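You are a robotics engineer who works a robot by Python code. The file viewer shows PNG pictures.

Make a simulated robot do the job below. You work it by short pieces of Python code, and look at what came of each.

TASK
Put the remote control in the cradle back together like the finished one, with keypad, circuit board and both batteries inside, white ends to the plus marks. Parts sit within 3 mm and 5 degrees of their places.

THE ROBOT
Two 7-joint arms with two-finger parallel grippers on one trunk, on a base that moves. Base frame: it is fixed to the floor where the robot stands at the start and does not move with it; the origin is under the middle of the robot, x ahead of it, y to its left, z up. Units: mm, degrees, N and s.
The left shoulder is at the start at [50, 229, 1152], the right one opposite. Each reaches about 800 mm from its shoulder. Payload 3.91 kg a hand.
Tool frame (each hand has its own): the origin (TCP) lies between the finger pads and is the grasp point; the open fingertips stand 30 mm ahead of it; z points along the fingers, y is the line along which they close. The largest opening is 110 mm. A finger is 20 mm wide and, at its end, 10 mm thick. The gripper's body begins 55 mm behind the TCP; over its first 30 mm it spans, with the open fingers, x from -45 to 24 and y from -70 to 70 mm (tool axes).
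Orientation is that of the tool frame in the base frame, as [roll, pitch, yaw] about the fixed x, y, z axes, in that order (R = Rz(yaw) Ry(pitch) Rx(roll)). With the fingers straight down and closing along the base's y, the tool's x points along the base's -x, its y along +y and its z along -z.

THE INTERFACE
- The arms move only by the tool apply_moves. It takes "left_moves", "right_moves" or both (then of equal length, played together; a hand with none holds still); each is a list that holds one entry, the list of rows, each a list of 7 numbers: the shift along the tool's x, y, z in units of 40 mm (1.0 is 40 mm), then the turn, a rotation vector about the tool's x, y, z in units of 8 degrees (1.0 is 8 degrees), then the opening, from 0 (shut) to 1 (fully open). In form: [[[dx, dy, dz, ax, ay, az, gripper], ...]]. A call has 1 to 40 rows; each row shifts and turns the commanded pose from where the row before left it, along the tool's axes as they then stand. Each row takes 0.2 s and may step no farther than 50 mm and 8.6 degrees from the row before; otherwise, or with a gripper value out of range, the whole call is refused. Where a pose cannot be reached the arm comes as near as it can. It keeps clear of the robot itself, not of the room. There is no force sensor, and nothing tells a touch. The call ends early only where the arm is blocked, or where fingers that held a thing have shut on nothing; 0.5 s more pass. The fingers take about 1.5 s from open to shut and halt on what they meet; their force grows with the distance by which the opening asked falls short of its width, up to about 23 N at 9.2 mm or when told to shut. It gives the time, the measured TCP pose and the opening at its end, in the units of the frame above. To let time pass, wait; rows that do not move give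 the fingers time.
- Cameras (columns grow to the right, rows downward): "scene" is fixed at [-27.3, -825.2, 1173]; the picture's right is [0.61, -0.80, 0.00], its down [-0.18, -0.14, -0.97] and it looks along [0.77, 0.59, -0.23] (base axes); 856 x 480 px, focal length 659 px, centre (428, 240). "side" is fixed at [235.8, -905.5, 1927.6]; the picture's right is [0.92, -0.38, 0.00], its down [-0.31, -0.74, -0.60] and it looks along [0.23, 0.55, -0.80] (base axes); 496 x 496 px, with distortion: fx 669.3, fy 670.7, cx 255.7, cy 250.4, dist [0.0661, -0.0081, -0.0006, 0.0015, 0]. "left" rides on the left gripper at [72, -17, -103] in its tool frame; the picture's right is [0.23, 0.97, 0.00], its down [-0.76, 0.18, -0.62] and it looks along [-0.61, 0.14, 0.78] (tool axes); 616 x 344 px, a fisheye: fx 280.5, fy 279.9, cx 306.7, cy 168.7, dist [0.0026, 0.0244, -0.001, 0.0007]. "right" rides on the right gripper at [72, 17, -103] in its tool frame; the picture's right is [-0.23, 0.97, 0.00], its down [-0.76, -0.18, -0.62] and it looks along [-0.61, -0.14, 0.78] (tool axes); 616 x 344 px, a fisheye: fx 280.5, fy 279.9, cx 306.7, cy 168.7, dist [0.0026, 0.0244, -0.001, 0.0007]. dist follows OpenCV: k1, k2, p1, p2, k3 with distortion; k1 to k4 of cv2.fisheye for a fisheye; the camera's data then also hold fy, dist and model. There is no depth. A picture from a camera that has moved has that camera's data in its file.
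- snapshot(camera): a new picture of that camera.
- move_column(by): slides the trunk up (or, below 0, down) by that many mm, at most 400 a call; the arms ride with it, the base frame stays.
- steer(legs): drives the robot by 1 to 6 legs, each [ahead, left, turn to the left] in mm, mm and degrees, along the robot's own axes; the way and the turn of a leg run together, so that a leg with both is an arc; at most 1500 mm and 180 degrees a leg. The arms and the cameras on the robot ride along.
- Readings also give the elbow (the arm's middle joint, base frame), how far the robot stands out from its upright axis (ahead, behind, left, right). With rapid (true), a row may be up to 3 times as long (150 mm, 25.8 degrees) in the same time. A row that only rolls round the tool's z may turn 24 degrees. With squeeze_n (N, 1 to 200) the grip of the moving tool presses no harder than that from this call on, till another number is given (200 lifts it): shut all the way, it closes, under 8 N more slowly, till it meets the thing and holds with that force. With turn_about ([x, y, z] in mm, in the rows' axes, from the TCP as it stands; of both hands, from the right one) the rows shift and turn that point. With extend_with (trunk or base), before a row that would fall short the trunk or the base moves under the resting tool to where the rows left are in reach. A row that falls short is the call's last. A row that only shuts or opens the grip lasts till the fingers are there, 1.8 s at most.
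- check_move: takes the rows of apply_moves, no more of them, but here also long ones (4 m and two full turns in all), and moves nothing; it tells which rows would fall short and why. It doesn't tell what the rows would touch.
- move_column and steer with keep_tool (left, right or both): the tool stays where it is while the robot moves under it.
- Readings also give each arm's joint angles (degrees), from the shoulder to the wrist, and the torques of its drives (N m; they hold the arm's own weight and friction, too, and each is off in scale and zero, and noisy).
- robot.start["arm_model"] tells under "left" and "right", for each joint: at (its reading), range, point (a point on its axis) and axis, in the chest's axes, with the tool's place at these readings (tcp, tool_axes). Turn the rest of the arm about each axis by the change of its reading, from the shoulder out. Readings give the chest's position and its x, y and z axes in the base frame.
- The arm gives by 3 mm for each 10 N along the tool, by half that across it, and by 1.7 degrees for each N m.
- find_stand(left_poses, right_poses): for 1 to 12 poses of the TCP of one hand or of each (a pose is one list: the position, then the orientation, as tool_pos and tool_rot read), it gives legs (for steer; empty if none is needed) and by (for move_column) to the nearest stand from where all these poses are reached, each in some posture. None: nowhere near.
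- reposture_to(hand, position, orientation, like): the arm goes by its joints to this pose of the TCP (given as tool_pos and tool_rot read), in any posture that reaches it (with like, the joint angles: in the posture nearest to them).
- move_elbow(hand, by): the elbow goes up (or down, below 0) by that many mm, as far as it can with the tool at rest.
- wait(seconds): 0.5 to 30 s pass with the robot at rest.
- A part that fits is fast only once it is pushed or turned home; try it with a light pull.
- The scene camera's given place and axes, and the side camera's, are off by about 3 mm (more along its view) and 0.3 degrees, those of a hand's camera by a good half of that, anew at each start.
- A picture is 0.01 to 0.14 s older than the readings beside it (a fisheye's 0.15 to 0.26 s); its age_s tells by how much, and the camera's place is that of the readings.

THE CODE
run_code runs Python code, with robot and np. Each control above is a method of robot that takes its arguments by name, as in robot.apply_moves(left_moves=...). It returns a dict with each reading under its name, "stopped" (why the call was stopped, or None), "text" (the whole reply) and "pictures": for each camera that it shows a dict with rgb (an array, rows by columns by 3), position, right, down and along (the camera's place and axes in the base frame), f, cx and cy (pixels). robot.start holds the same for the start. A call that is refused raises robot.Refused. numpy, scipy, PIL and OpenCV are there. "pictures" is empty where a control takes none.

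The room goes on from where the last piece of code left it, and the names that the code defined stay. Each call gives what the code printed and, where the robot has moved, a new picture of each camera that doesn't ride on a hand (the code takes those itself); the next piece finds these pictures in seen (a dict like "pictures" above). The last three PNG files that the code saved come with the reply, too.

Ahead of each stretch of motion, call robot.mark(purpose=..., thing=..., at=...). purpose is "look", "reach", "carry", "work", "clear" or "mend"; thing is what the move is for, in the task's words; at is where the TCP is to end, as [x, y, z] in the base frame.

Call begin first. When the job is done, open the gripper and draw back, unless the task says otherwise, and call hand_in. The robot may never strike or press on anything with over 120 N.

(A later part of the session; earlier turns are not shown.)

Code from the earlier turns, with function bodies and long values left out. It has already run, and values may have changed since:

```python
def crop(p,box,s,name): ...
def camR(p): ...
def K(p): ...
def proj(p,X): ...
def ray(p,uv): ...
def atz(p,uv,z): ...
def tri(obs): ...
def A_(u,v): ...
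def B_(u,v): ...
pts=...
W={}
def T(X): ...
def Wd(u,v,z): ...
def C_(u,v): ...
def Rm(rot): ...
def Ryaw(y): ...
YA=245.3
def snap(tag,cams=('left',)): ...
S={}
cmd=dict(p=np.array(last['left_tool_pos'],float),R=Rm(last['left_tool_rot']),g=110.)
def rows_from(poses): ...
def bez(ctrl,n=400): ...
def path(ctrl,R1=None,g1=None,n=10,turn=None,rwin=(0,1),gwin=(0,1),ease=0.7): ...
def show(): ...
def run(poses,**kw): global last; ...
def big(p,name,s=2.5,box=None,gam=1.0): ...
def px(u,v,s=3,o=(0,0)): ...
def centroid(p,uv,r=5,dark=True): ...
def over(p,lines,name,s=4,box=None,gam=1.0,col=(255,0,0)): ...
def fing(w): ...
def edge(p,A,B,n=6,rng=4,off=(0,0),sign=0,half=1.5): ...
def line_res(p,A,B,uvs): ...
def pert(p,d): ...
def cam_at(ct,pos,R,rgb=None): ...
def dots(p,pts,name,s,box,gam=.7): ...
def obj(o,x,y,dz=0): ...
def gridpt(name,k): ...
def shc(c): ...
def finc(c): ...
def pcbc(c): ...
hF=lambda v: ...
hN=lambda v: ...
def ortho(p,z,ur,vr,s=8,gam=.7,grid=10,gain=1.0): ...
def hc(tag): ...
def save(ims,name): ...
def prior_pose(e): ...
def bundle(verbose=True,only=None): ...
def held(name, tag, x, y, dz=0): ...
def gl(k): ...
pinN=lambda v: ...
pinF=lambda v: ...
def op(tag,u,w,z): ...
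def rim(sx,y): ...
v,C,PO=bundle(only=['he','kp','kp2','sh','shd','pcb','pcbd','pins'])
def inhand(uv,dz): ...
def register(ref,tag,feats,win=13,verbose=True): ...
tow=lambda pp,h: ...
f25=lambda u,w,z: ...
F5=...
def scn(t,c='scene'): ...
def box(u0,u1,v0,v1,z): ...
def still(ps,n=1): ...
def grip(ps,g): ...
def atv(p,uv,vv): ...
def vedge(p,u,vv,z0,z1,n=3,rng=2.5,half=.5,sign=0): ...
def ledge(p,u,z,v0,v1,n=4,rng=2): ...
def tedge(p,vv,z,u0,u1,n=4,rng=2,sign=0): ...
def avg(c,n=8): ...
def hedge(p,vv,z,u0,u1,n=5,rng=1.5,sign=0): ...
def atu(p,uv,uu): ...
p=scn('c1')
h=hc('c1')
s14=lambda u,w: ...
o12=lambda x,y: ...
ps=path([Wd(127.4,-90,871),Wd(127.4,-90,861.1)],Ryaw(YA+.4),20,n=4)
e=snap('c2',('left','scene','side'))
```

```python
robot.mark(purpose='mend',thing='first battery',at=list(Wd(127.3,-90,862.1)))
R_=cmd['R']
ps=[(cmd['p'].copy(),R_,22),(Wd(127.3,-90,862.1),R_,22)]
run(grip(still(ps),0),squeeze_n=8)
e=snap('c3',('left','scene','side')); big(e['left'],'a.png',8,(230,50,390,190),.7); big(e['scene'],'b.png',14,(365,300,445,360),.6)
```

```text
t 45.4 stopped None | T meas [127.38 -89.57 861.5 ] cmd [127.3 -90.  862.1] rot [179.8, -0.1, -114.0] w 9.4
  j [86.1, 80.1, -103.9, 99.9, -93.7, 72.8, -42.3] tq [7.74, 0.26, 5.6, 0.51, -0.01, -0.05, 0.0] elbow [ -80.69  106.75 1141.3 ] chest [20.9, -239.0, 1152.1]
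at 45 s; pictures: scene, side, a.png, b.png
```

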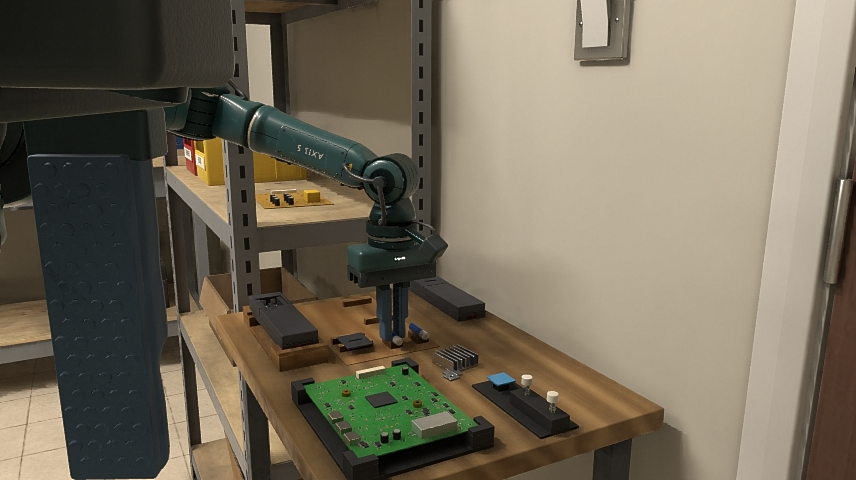

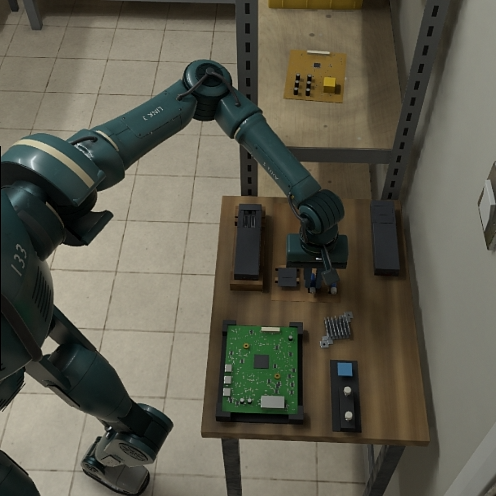

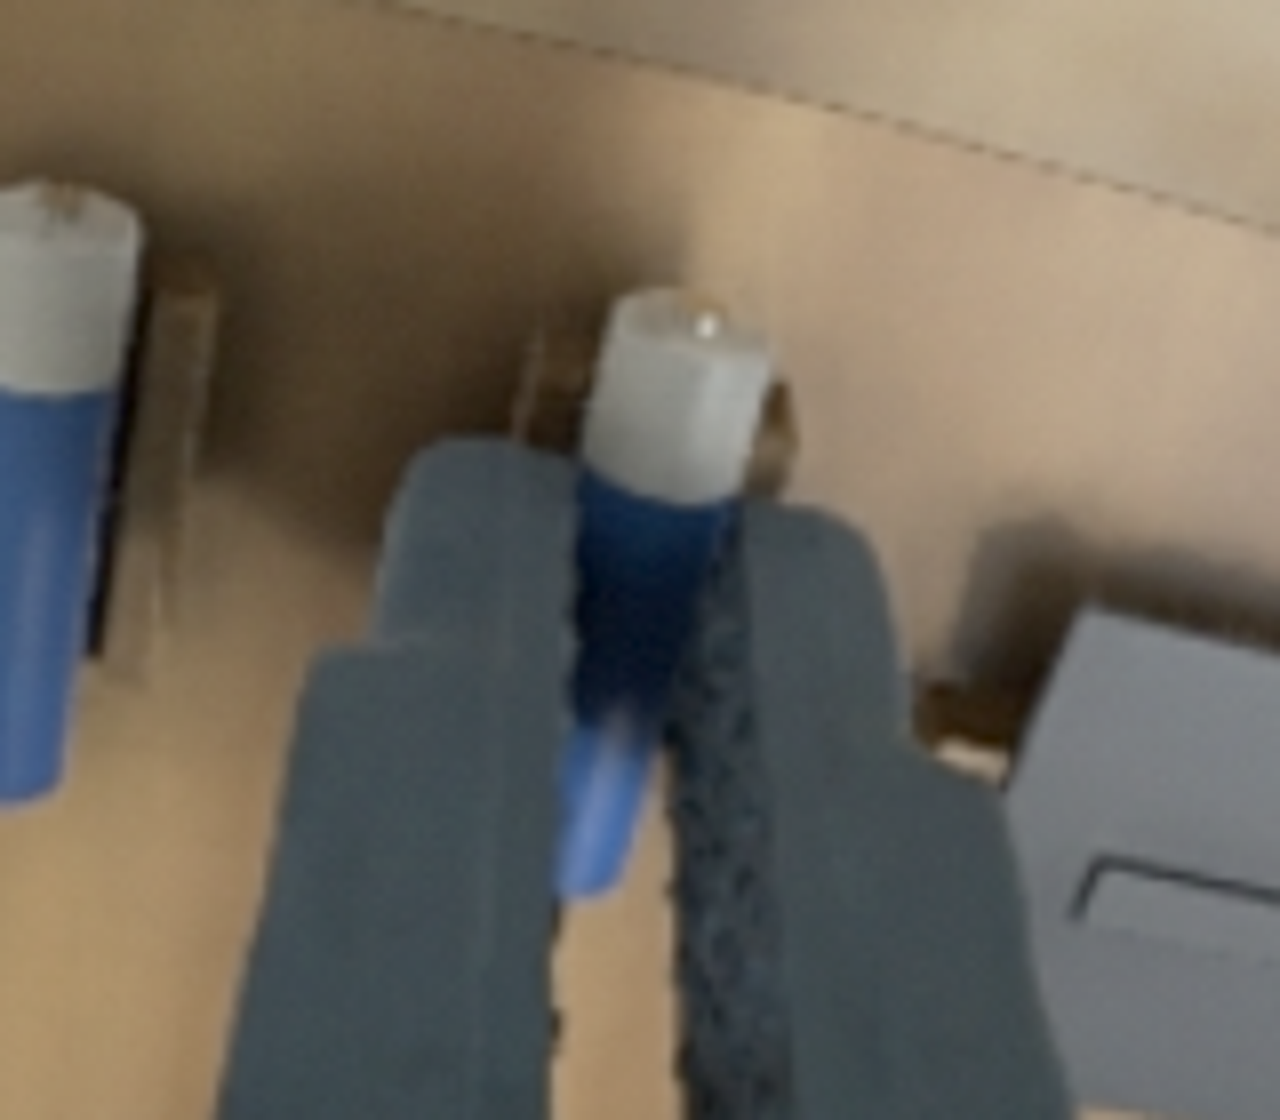

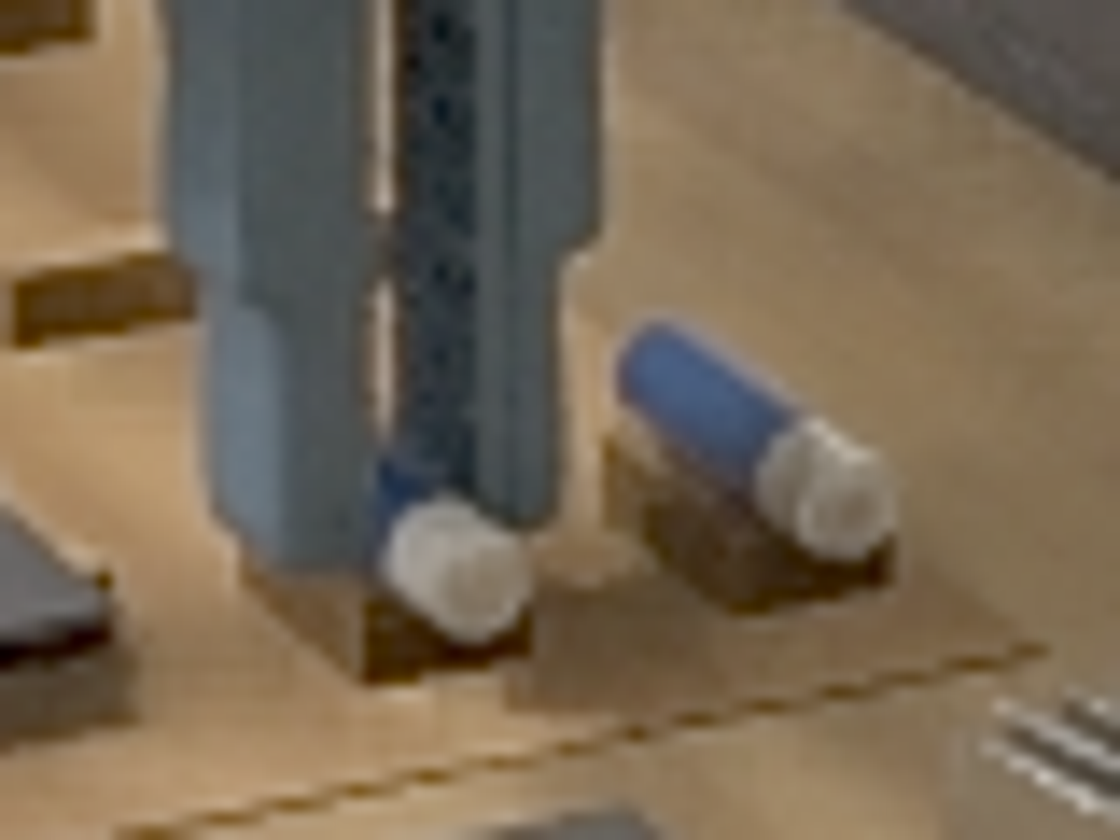

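```python
robot.mark(purpose='carry',thing='first battery',at=list(Wd(-9.2,46.6,893.6)))
ps=path([Wd(127.3,-90,930),Wd(-9.2,46.6,945),Wd(-9.2,46.6,899)],Ryaw(YA-.3),0,n=12,rwin=(.2,.8))
run(still(ps,2))
e=snap('c4',('left','scene','side')); big(e['left'],'a.png',7,(220,40,410,200),.6); big(e['scene'],'b.png',18,(240,275,305,325),.6)
save([ortho(hc('c4'),862.4,(-35,30),(10,90),12,.5,5),ortho(hc('c4'),899-28.9,(-35,30),(10,90),12,.5,5)],'c.png'); print(T(prior_pose(S['c4'])[0]))
```

```text
t 48.4 stopped None | T meas [ -9.28  44.82 899.7 ] cmd [ -9.2  46.6 899. ] rot [180.0, 0.0, -115.0] w 9.4
  j [91.8, 119.0, -104.0, 122.2, -97.3, 80.1, -59.9] tq [-0.03, -0.08, 5.45, 1.17, 0.05, 0.02, 0.0] elbow [-275.21  179.31 1141.9 ] chest [21.4, -238.6, 1153.1]
[ -9.79  45.8  899.29]
at 48 s; pictures: scene, side, a.png, b.png, c.png
```

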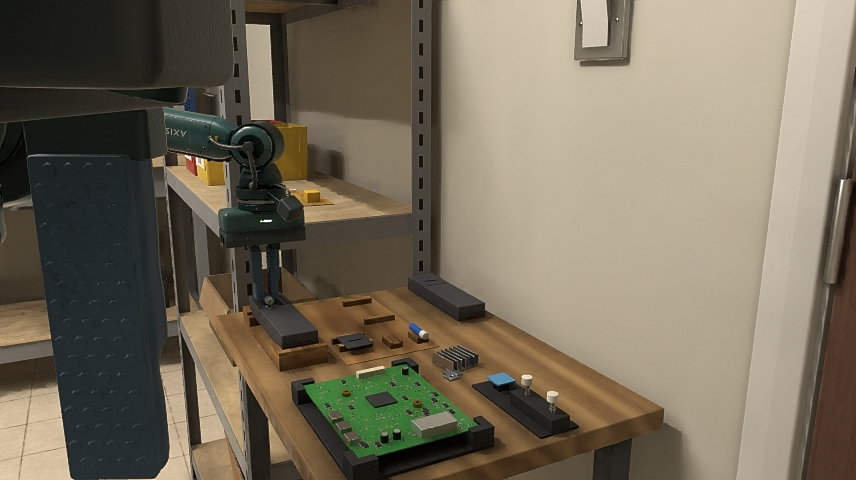

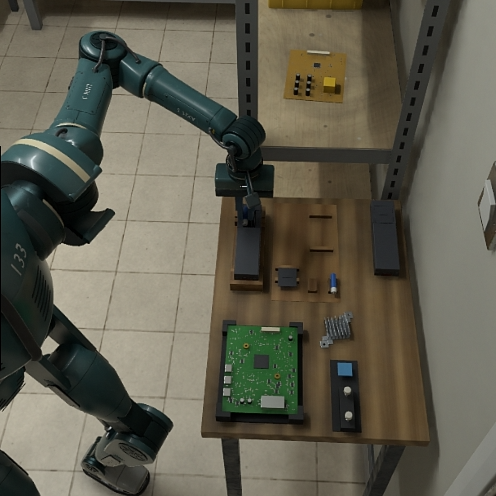

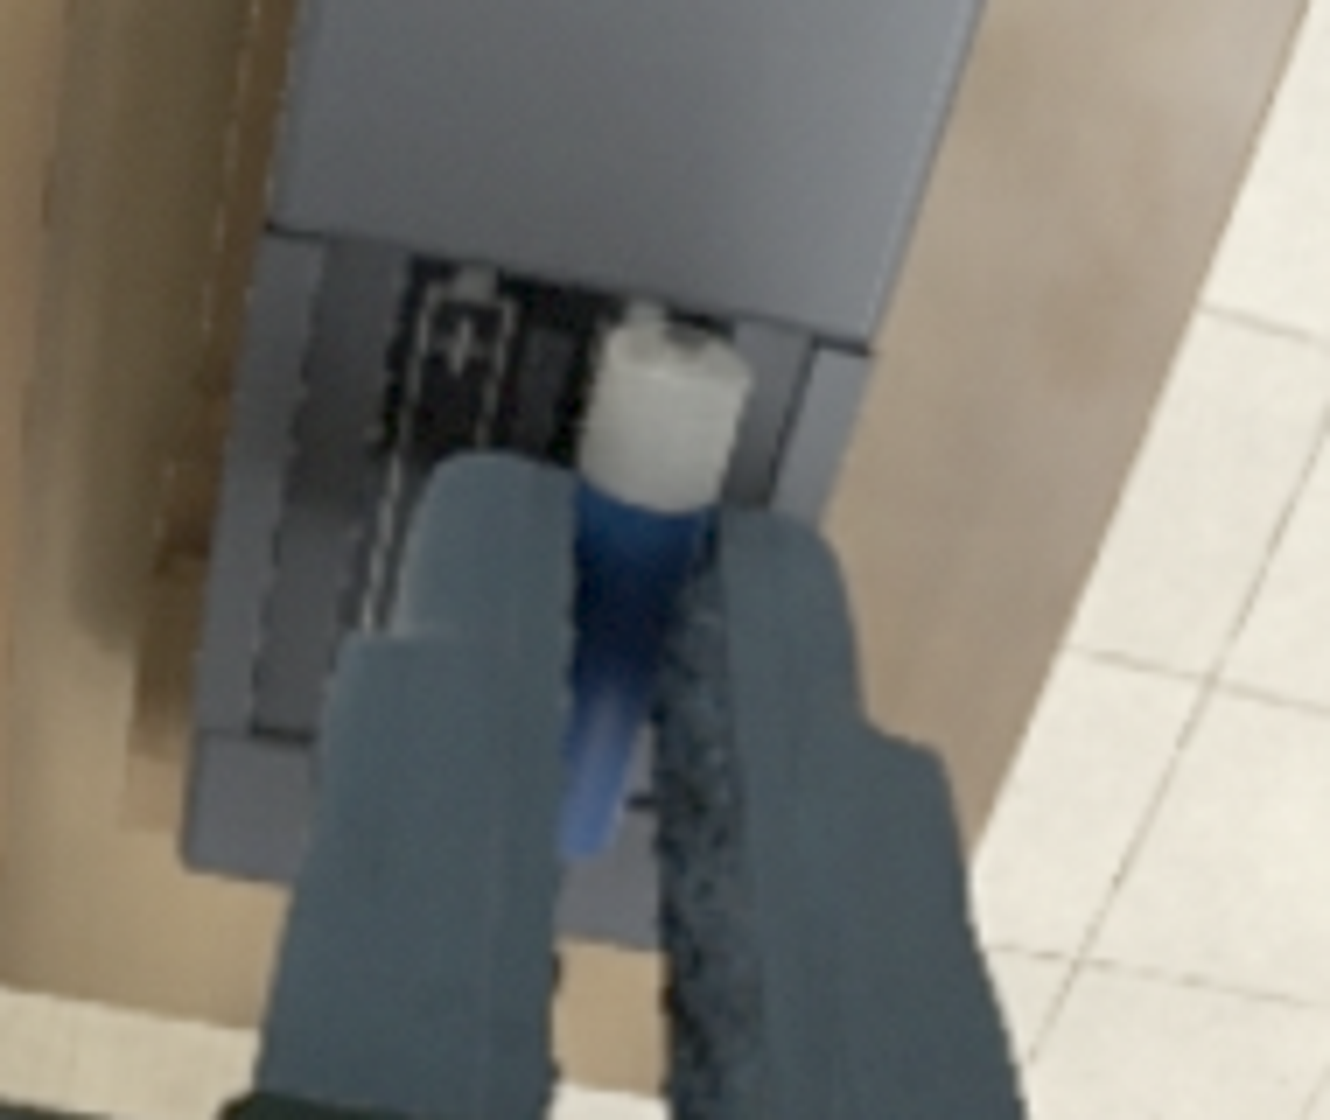

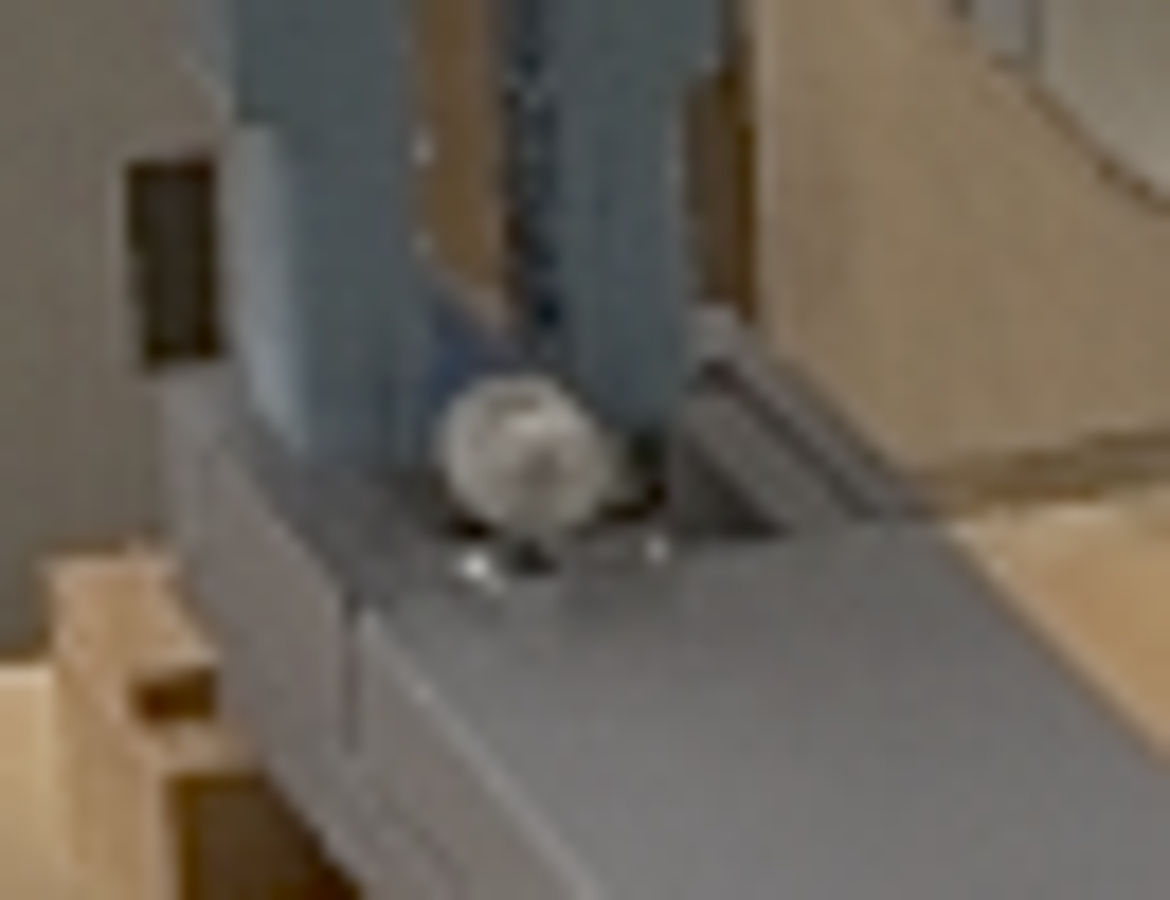

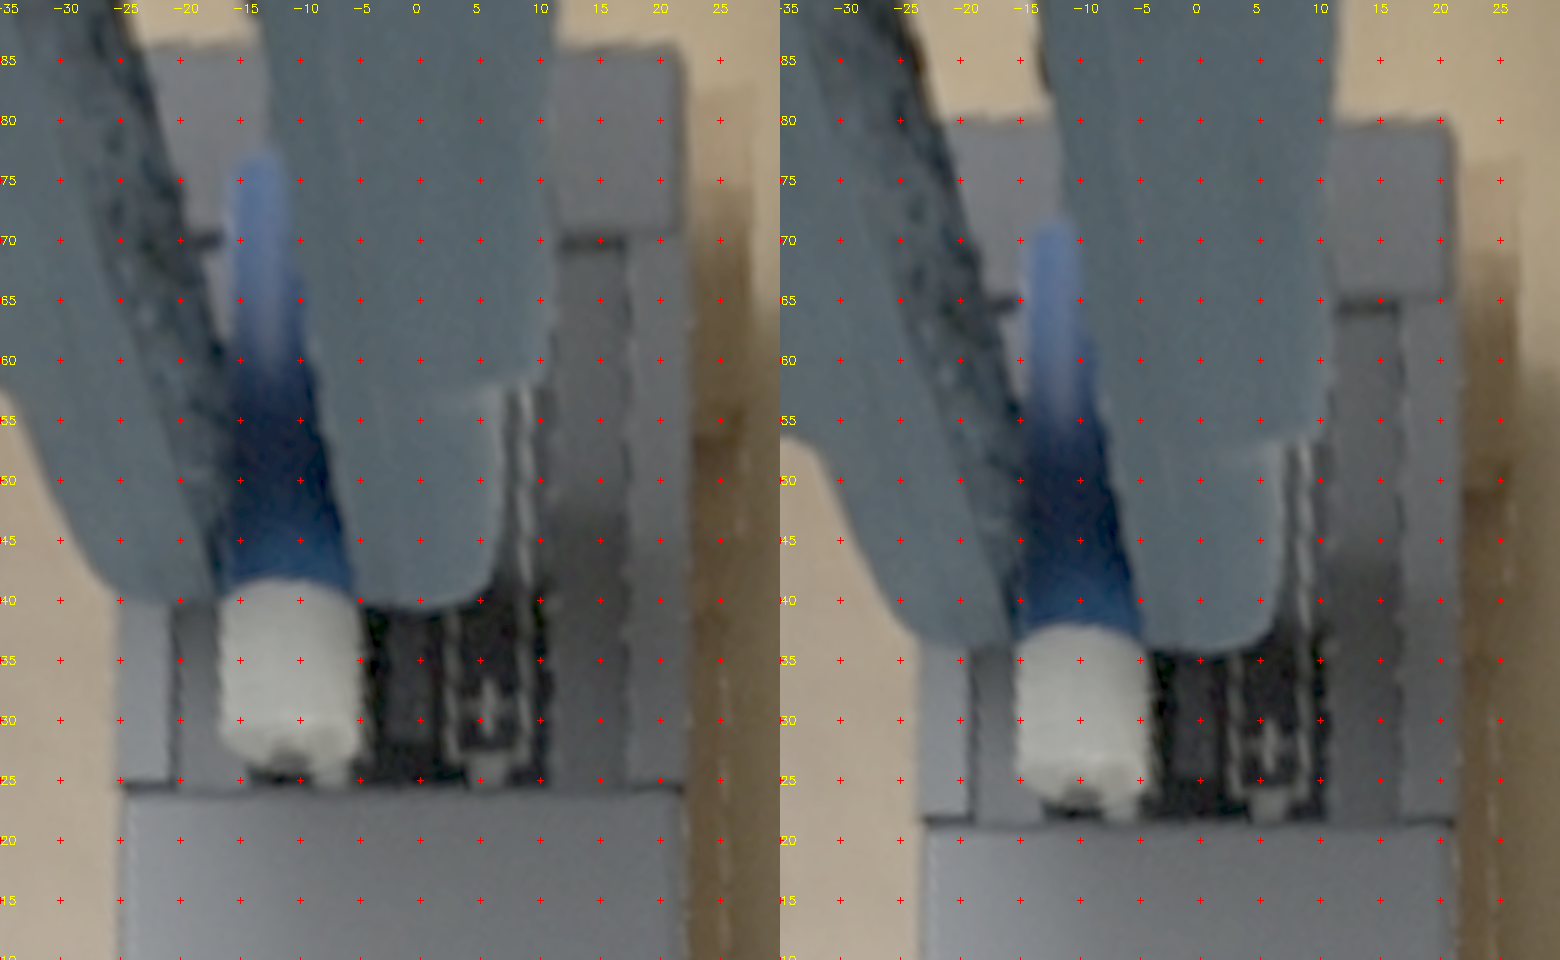

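```python
robot.mark(purpose='carry',thing='first battery',at=list(Wd(-7.65,47.4,893.4)))
ps=path([Wd(-7.65,47.4,898.5),Wd(-7.65,47.4,893.4)],None,0,n=4)
run(still(ps,2))
e=snap('c5',('left','scene','side'))
save([ortho(hc('c5'),862.4,(-35,30),(10,90),12,.5,5),ortho(hc('c5'),prior_pose(e)[0][2]-28.9,(-35,30),(10,90),12,.5,5)],'c.png'); print(T(prior_pose(e)[0]))
```

```text
t 49.7 stopped None | T meas [ -8.05  46.71 894.4 ] cmd [ -7.65  47.4  893.4 ] rot [179.9, -0.1, -115.0] w 9.4
  j [91.5, 118.5, -105.0, 121.3, -97.7, 78.8, -60.1] tq [0.45, -0.35, 5.22, 0.98, -0.05, -0.04, -0.01] elbow [-272.36  178.63 1145.8 ] chest [21.3, -238.6, 1153.1]
[ -7.72  47.12 893.94]
at 50 s; pictures: scene, side, c.png
```

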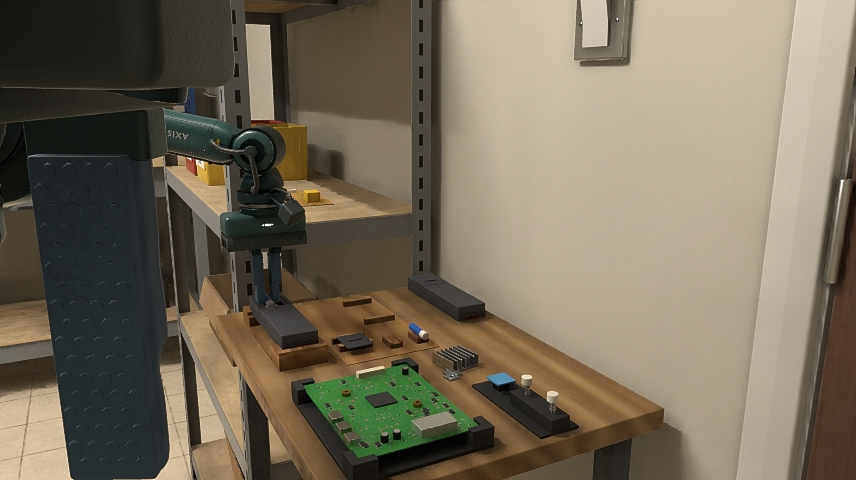

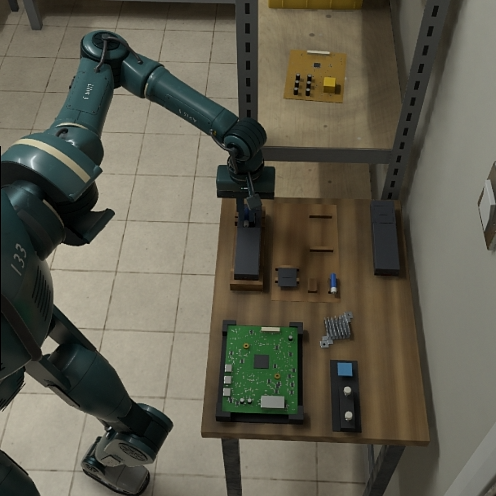

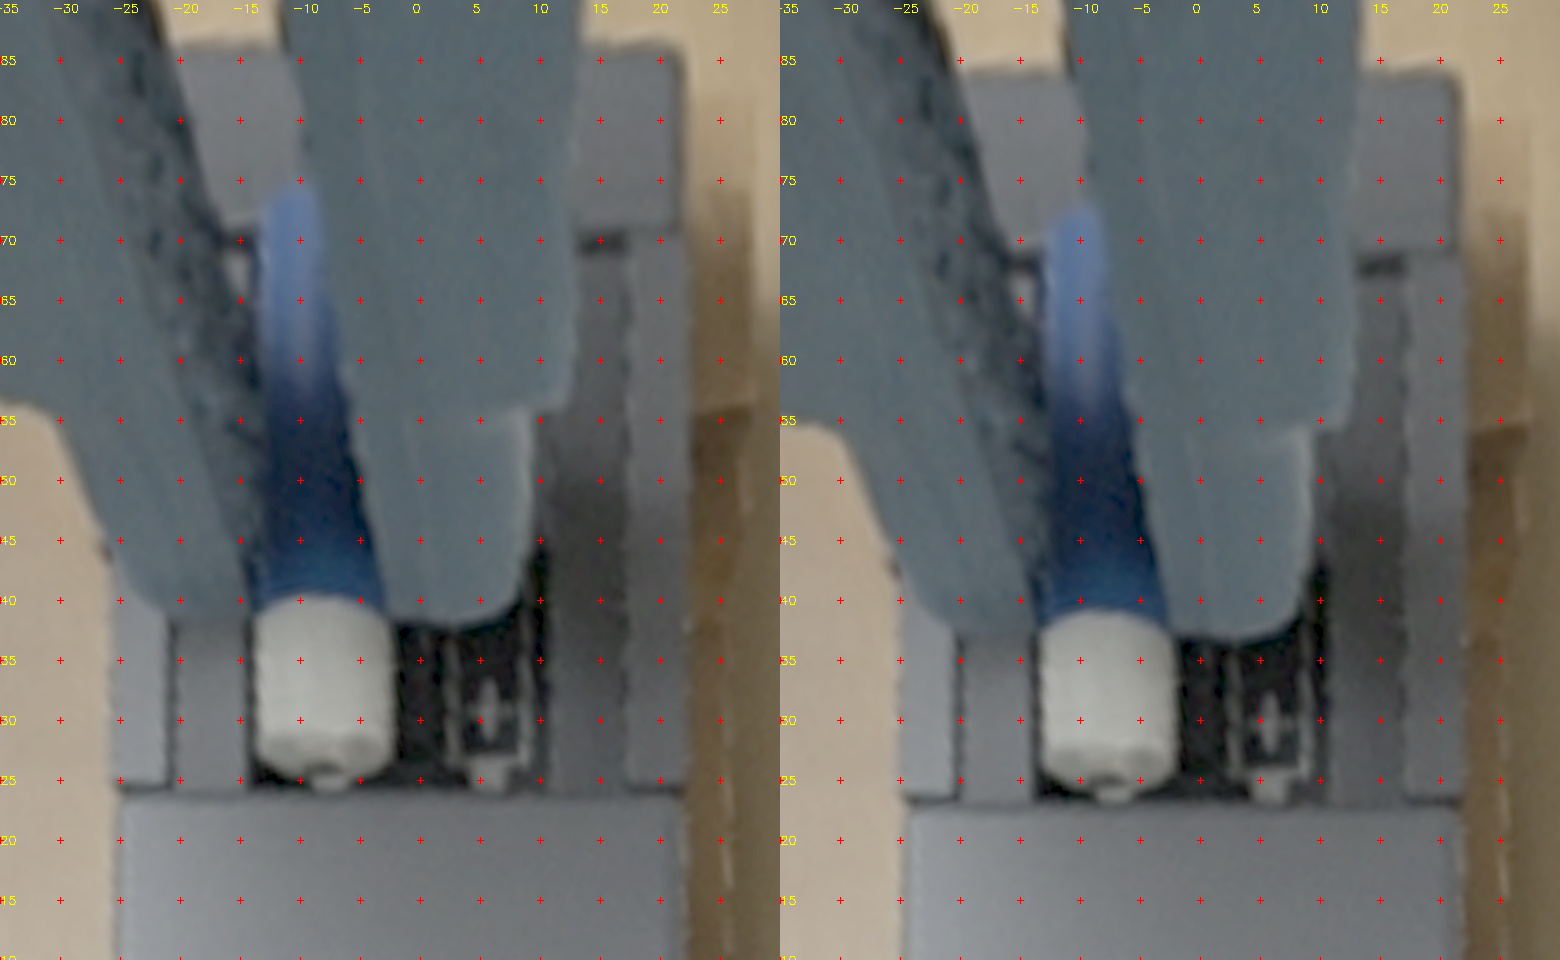

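```python
run(grip(still(path([Wd(-8.15,47.2,893.0)],None,0,n=1)),18))
e=snap('c6',('left','scene','side')); big(e['scene'],'b.png',18,(240,275,305,325),.6)
save([ortho(hc('c6'),862.4,(-35,30),(10,90),12,.5,5),ortho(hc('c6'),855,(-35,30),(10,90),12,.5,5)],'c.png'); print(T(prior_pose(e)[0]))
```

```text
t 50.6 stopped None | T meas [ -8.01  46.84 894.4 ] cmd [ -8.15  47.2  893.  ] rot [179.9, -0.1, -115.0] w 18.4
  j [91.5, 118.5, -104.9, 121.3, -97.7, 78.8, -60.1] tq [0.38, -0.34, 5.17, 0.98, 0.01, -0.07, -0.01] elbow [-272.36  178.63 1145.8 ] chest [21.3, -238.6, 1153.1]
[ -7.94  47.1  893.79]
at 51 s; pictures: scene, side, b.png, c.png
```

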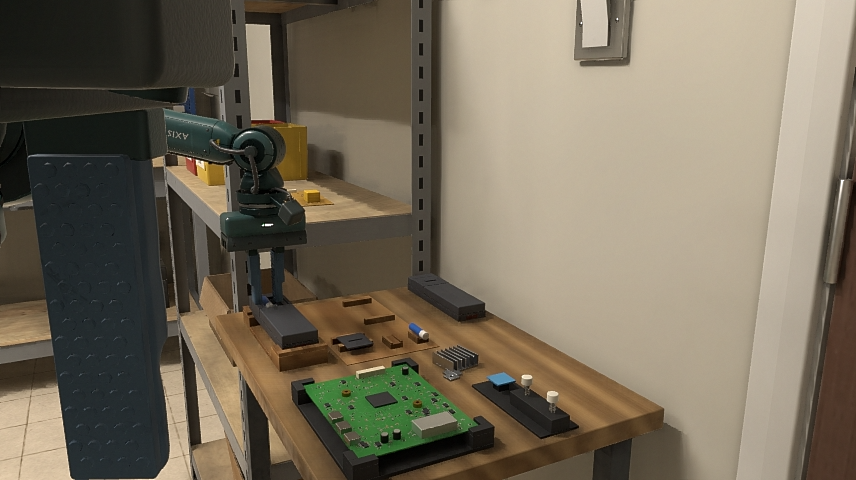

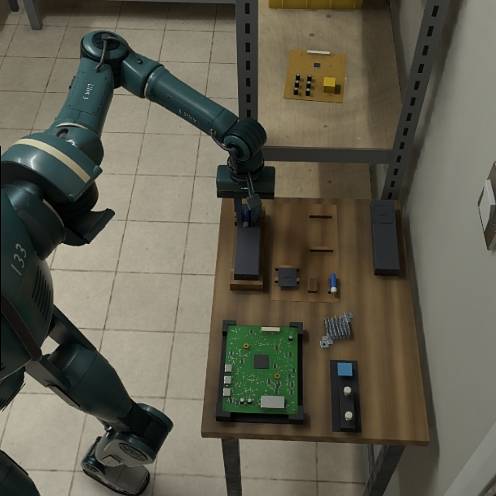

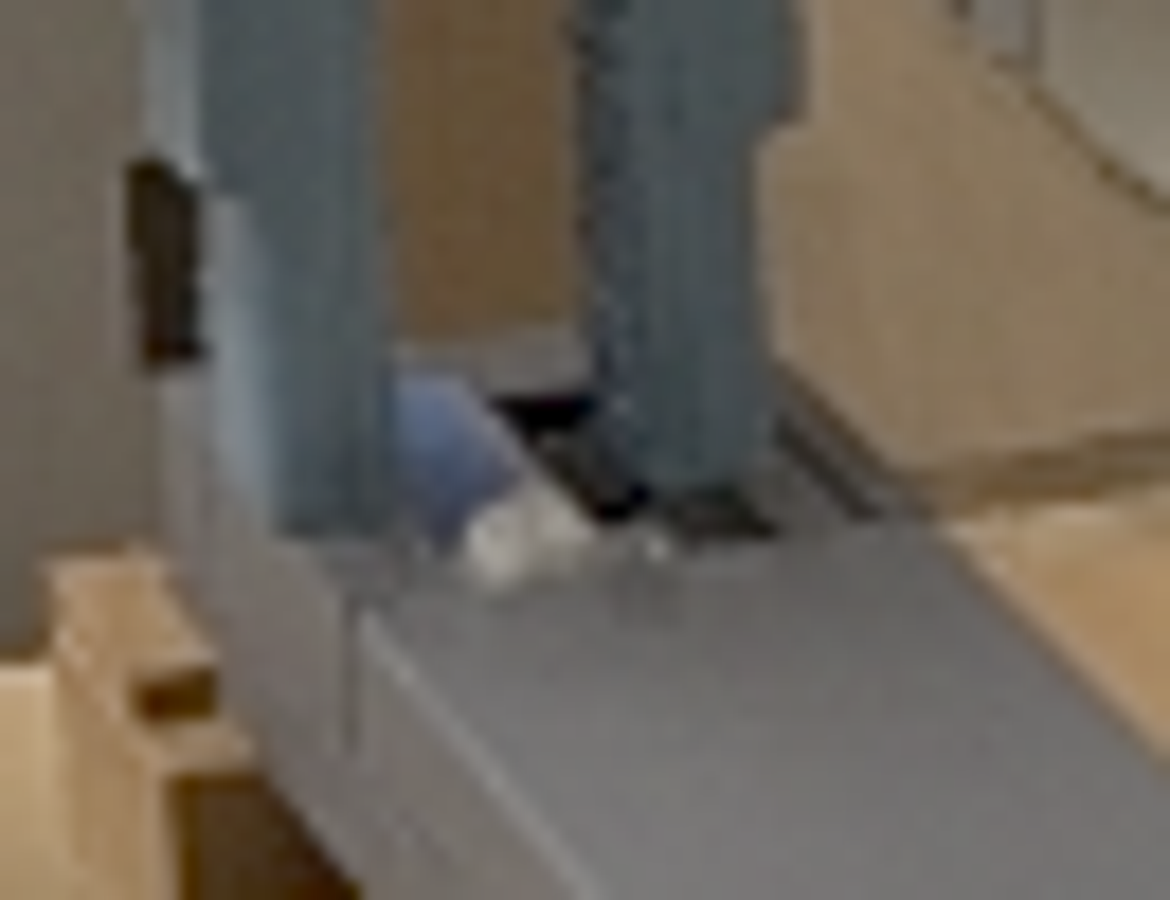

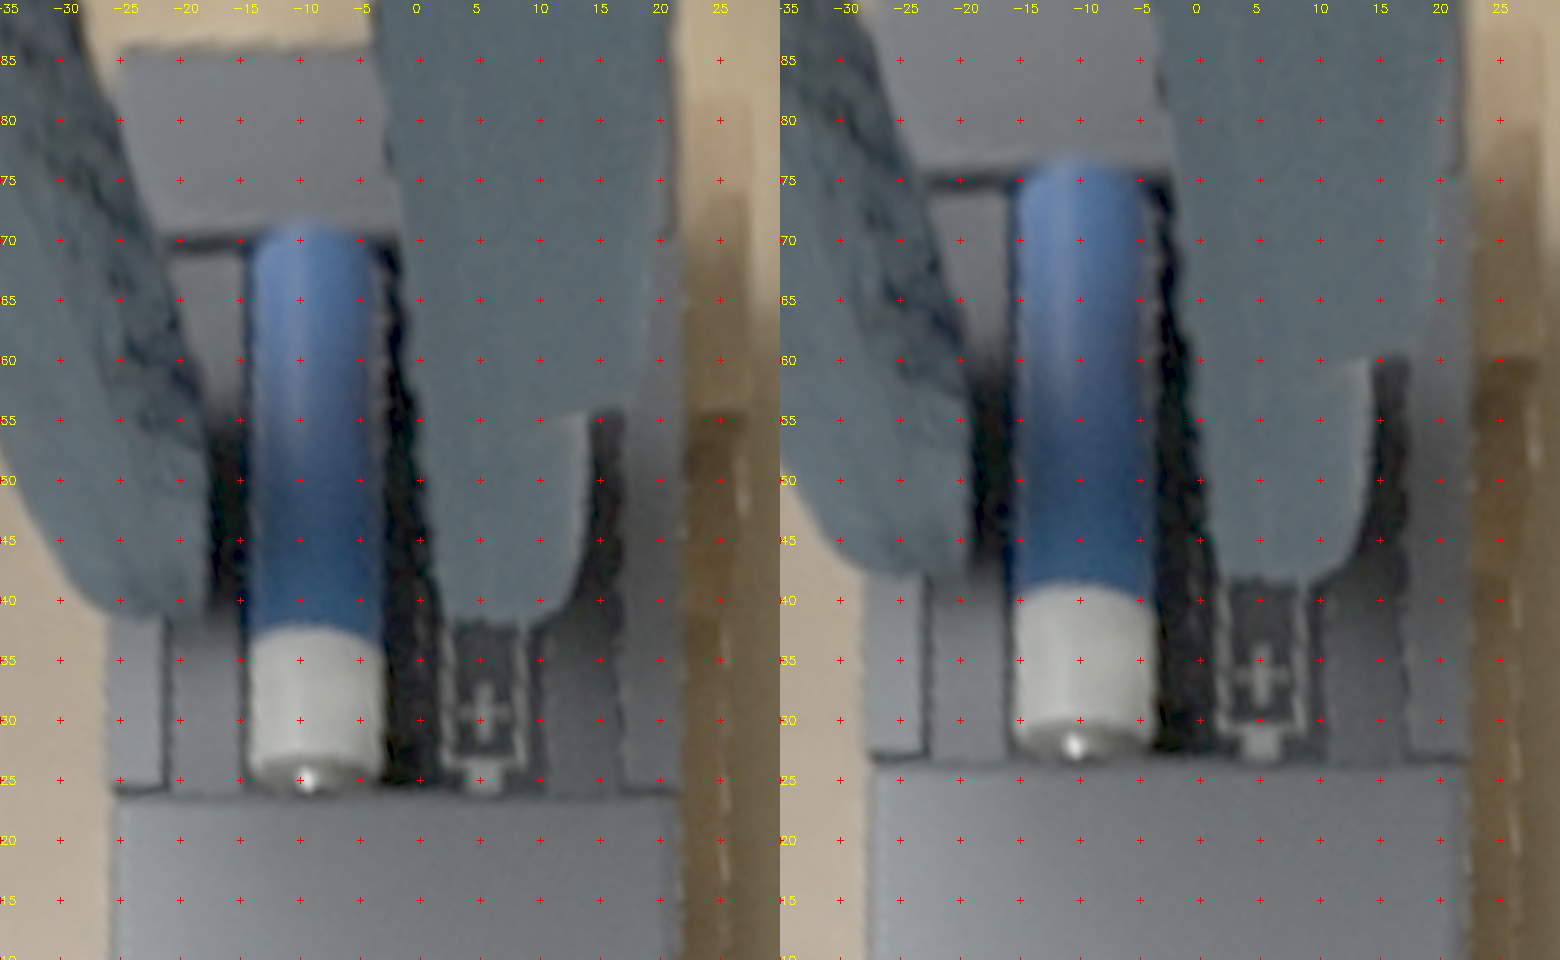

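```python
robot.mark(purpose='work',thing='first battery',at=list(Wd(-4.0,47.2,890.5)))
R_=cmd['R']
ps=[(Wd(-7,47.2,898),R_,16),(Wd(-5,47.2,900),R_,6),(Wd(-4,47.2,899.5),R_,0),(Wd(-4,47.2,898),R_,0)]+[(Wd(-4,47.2,z),R_,0) for z in (895.5,893,890.5,888.5,887.5)]
run(still(ps,2),squeeze_n=20)
e=snap('c7',('left','scene','side')); big(e['scene'],'b.png',18,(240,275,305,325),.6); e['contact']=True
save([ortho(hc('c7'),862.4,(-35,30),(10,90),12,.5,5),ortho(hc('c7'),855,(-35,30),(10,90),12,.5,5)],'c.png'); print(T(prior_pose(e)[0]))
```

```text
t 52.9 stopped None | T meas [ -3.46  46.29 890.9 ] cmd [ -4.   47.2 887.5] rot [-179.9, 0.0, -115.0] w 0.0
  j [92.4, 117.6, -106.0, 120.4, -98.1, 78.6, -60.0] tq [-0.29, -1.11, 3.79, 1.06, 0.16, -0.13, 0.01] elbow [-268.09  175.32 1141.2 ] chest [20.7, -240.0, 1153.1]
[ -3.74  46.56 890.66]
at 53 s; pictures: scene, side, b.png, c.png
```

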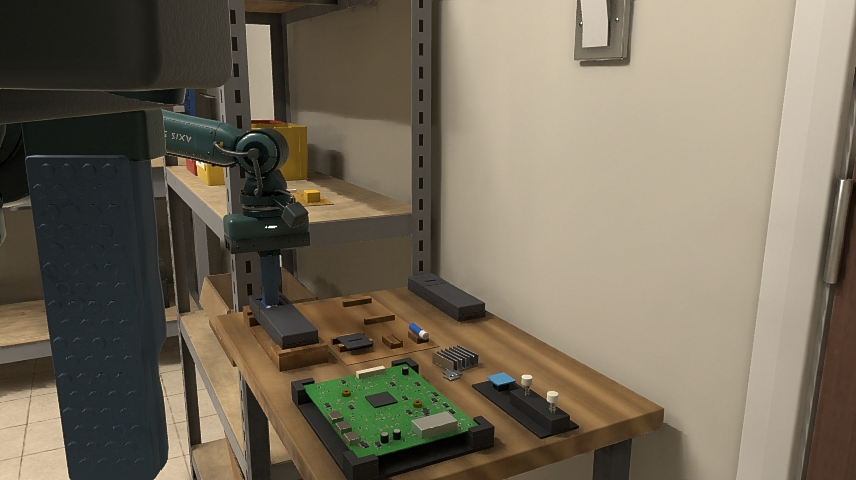

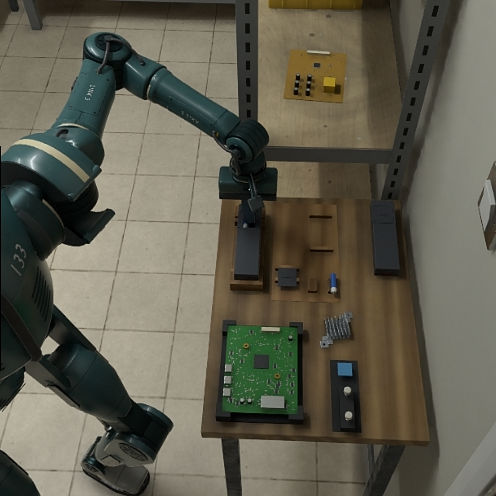

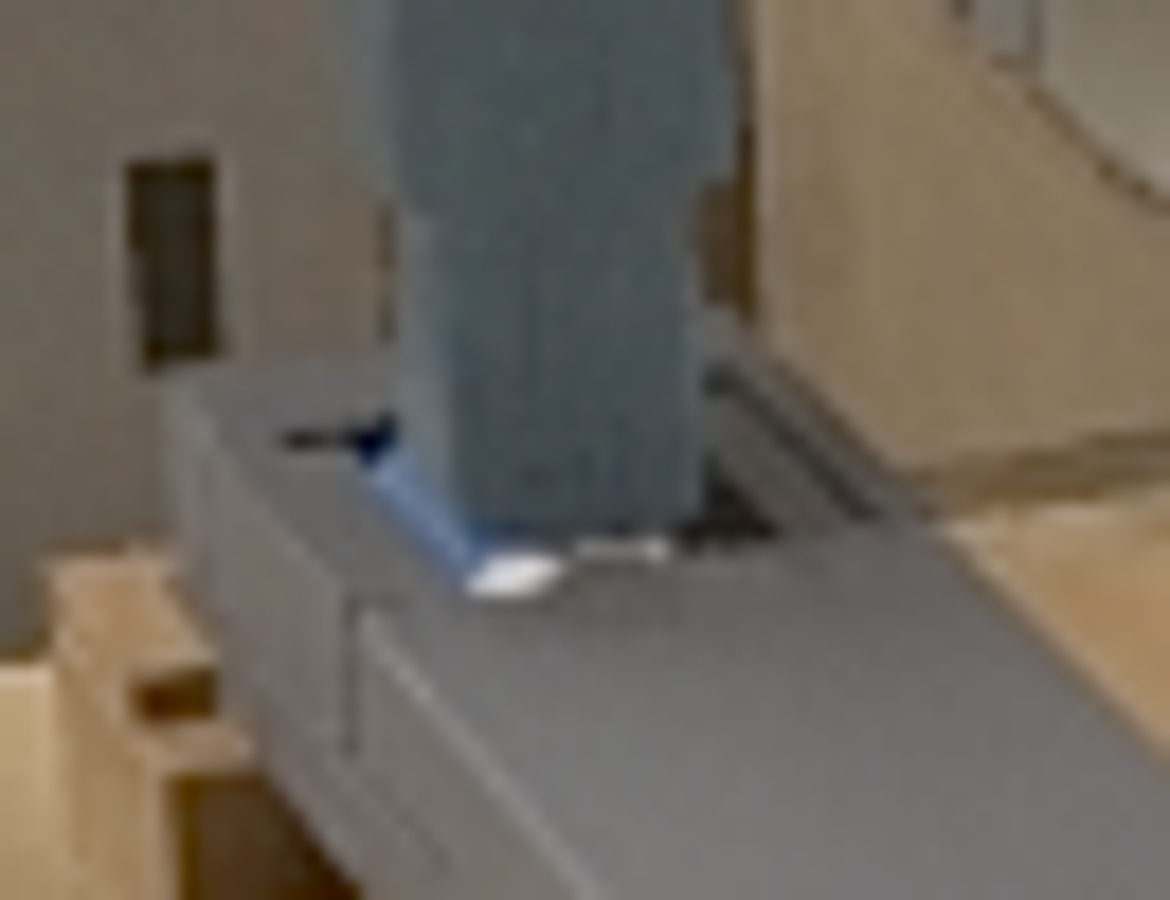

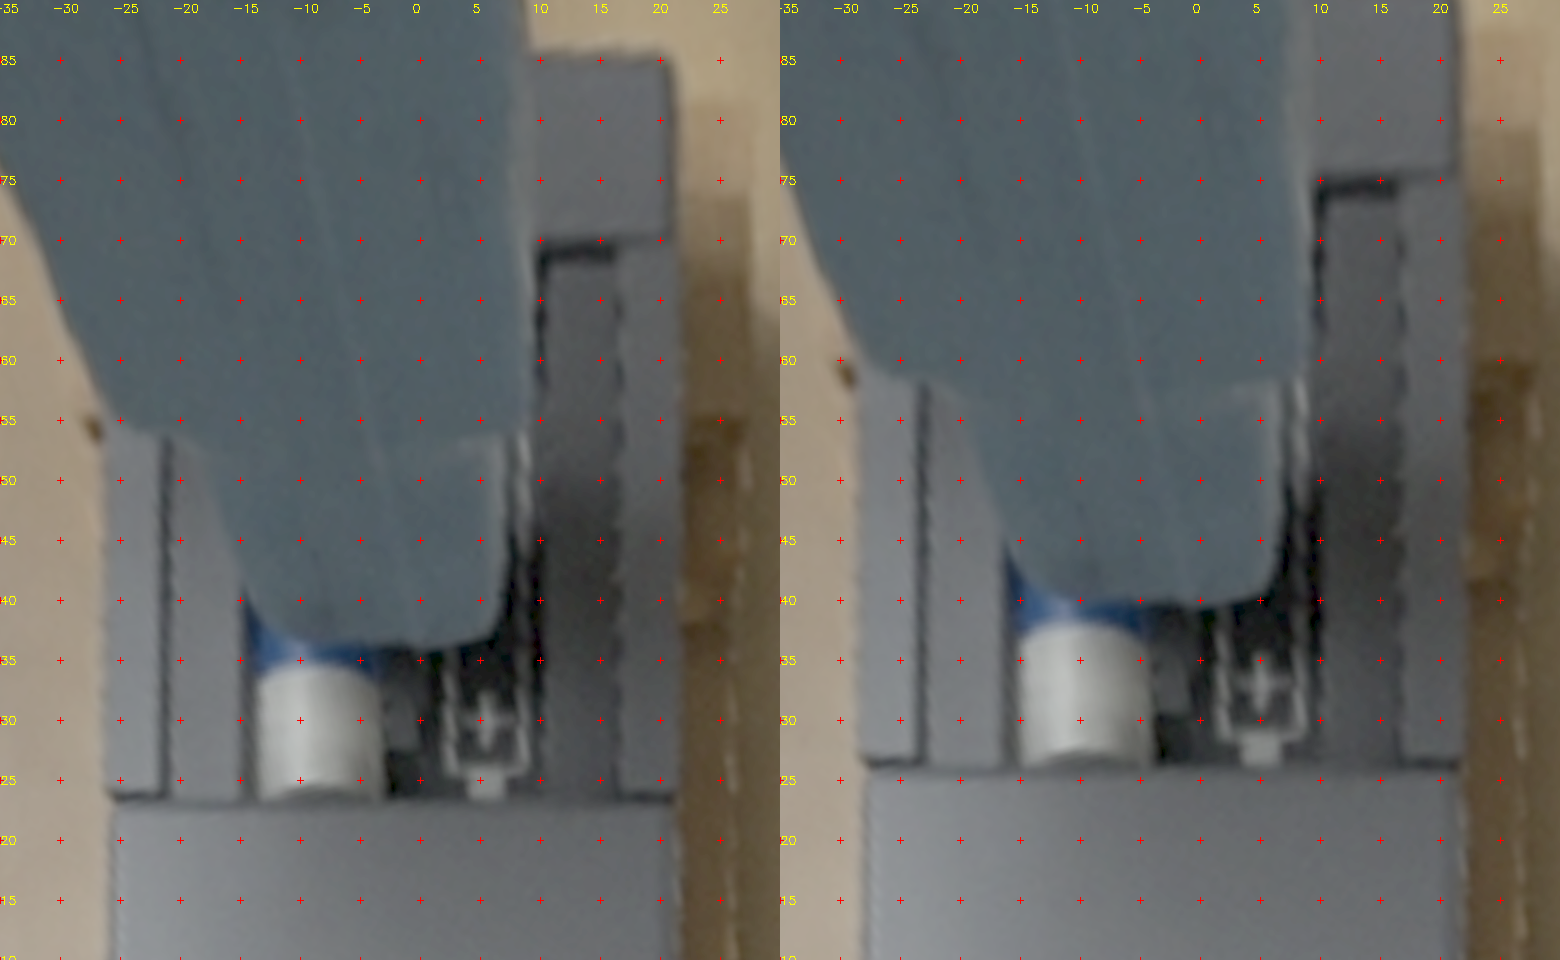

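```python
robot.mark(purpose='reach',thing='second battery',at=list(Wd(168.5,-88.4,862.2)))
ps=path([Wd(-4,47.2,935),Wd(168.5,-88.4,935),Wd(168.5,-88.4,862.2)],Ryaw(YA-.3),22,n=12,gwin=(.2,.6))
run(grip(still(ps,2),0),squeeze_n=8)
e=snap('d1',('left','scene','side')); big(e['left'],'a.png',8,(230,50,390,190),.7); big(e['scene'],'b.png',18,(240,275,305,325),.6); big(e['side'],'c.png',20,(228,195,275,240),.6)
```

```text
t 57.1 stopped None | T meas [168.46 -87.95 861.1 ] cmd [168.5 -88.4 862.2] rot [180.0, -0.3, -115.1] w 9.8
  j [87.9, 74.8, -105.7, 89.4, -90.4, 72.0, -49.1] tq [8.93, 0.35, 5.59, 0.55, 0.0, -0.05, 0.01] elbow [ -59.96   86.57 1145.  ] chest [21.0, -240.0, 1153.6]
at 57 s; pictures: scene, side, a.png, b.png, c.png
```

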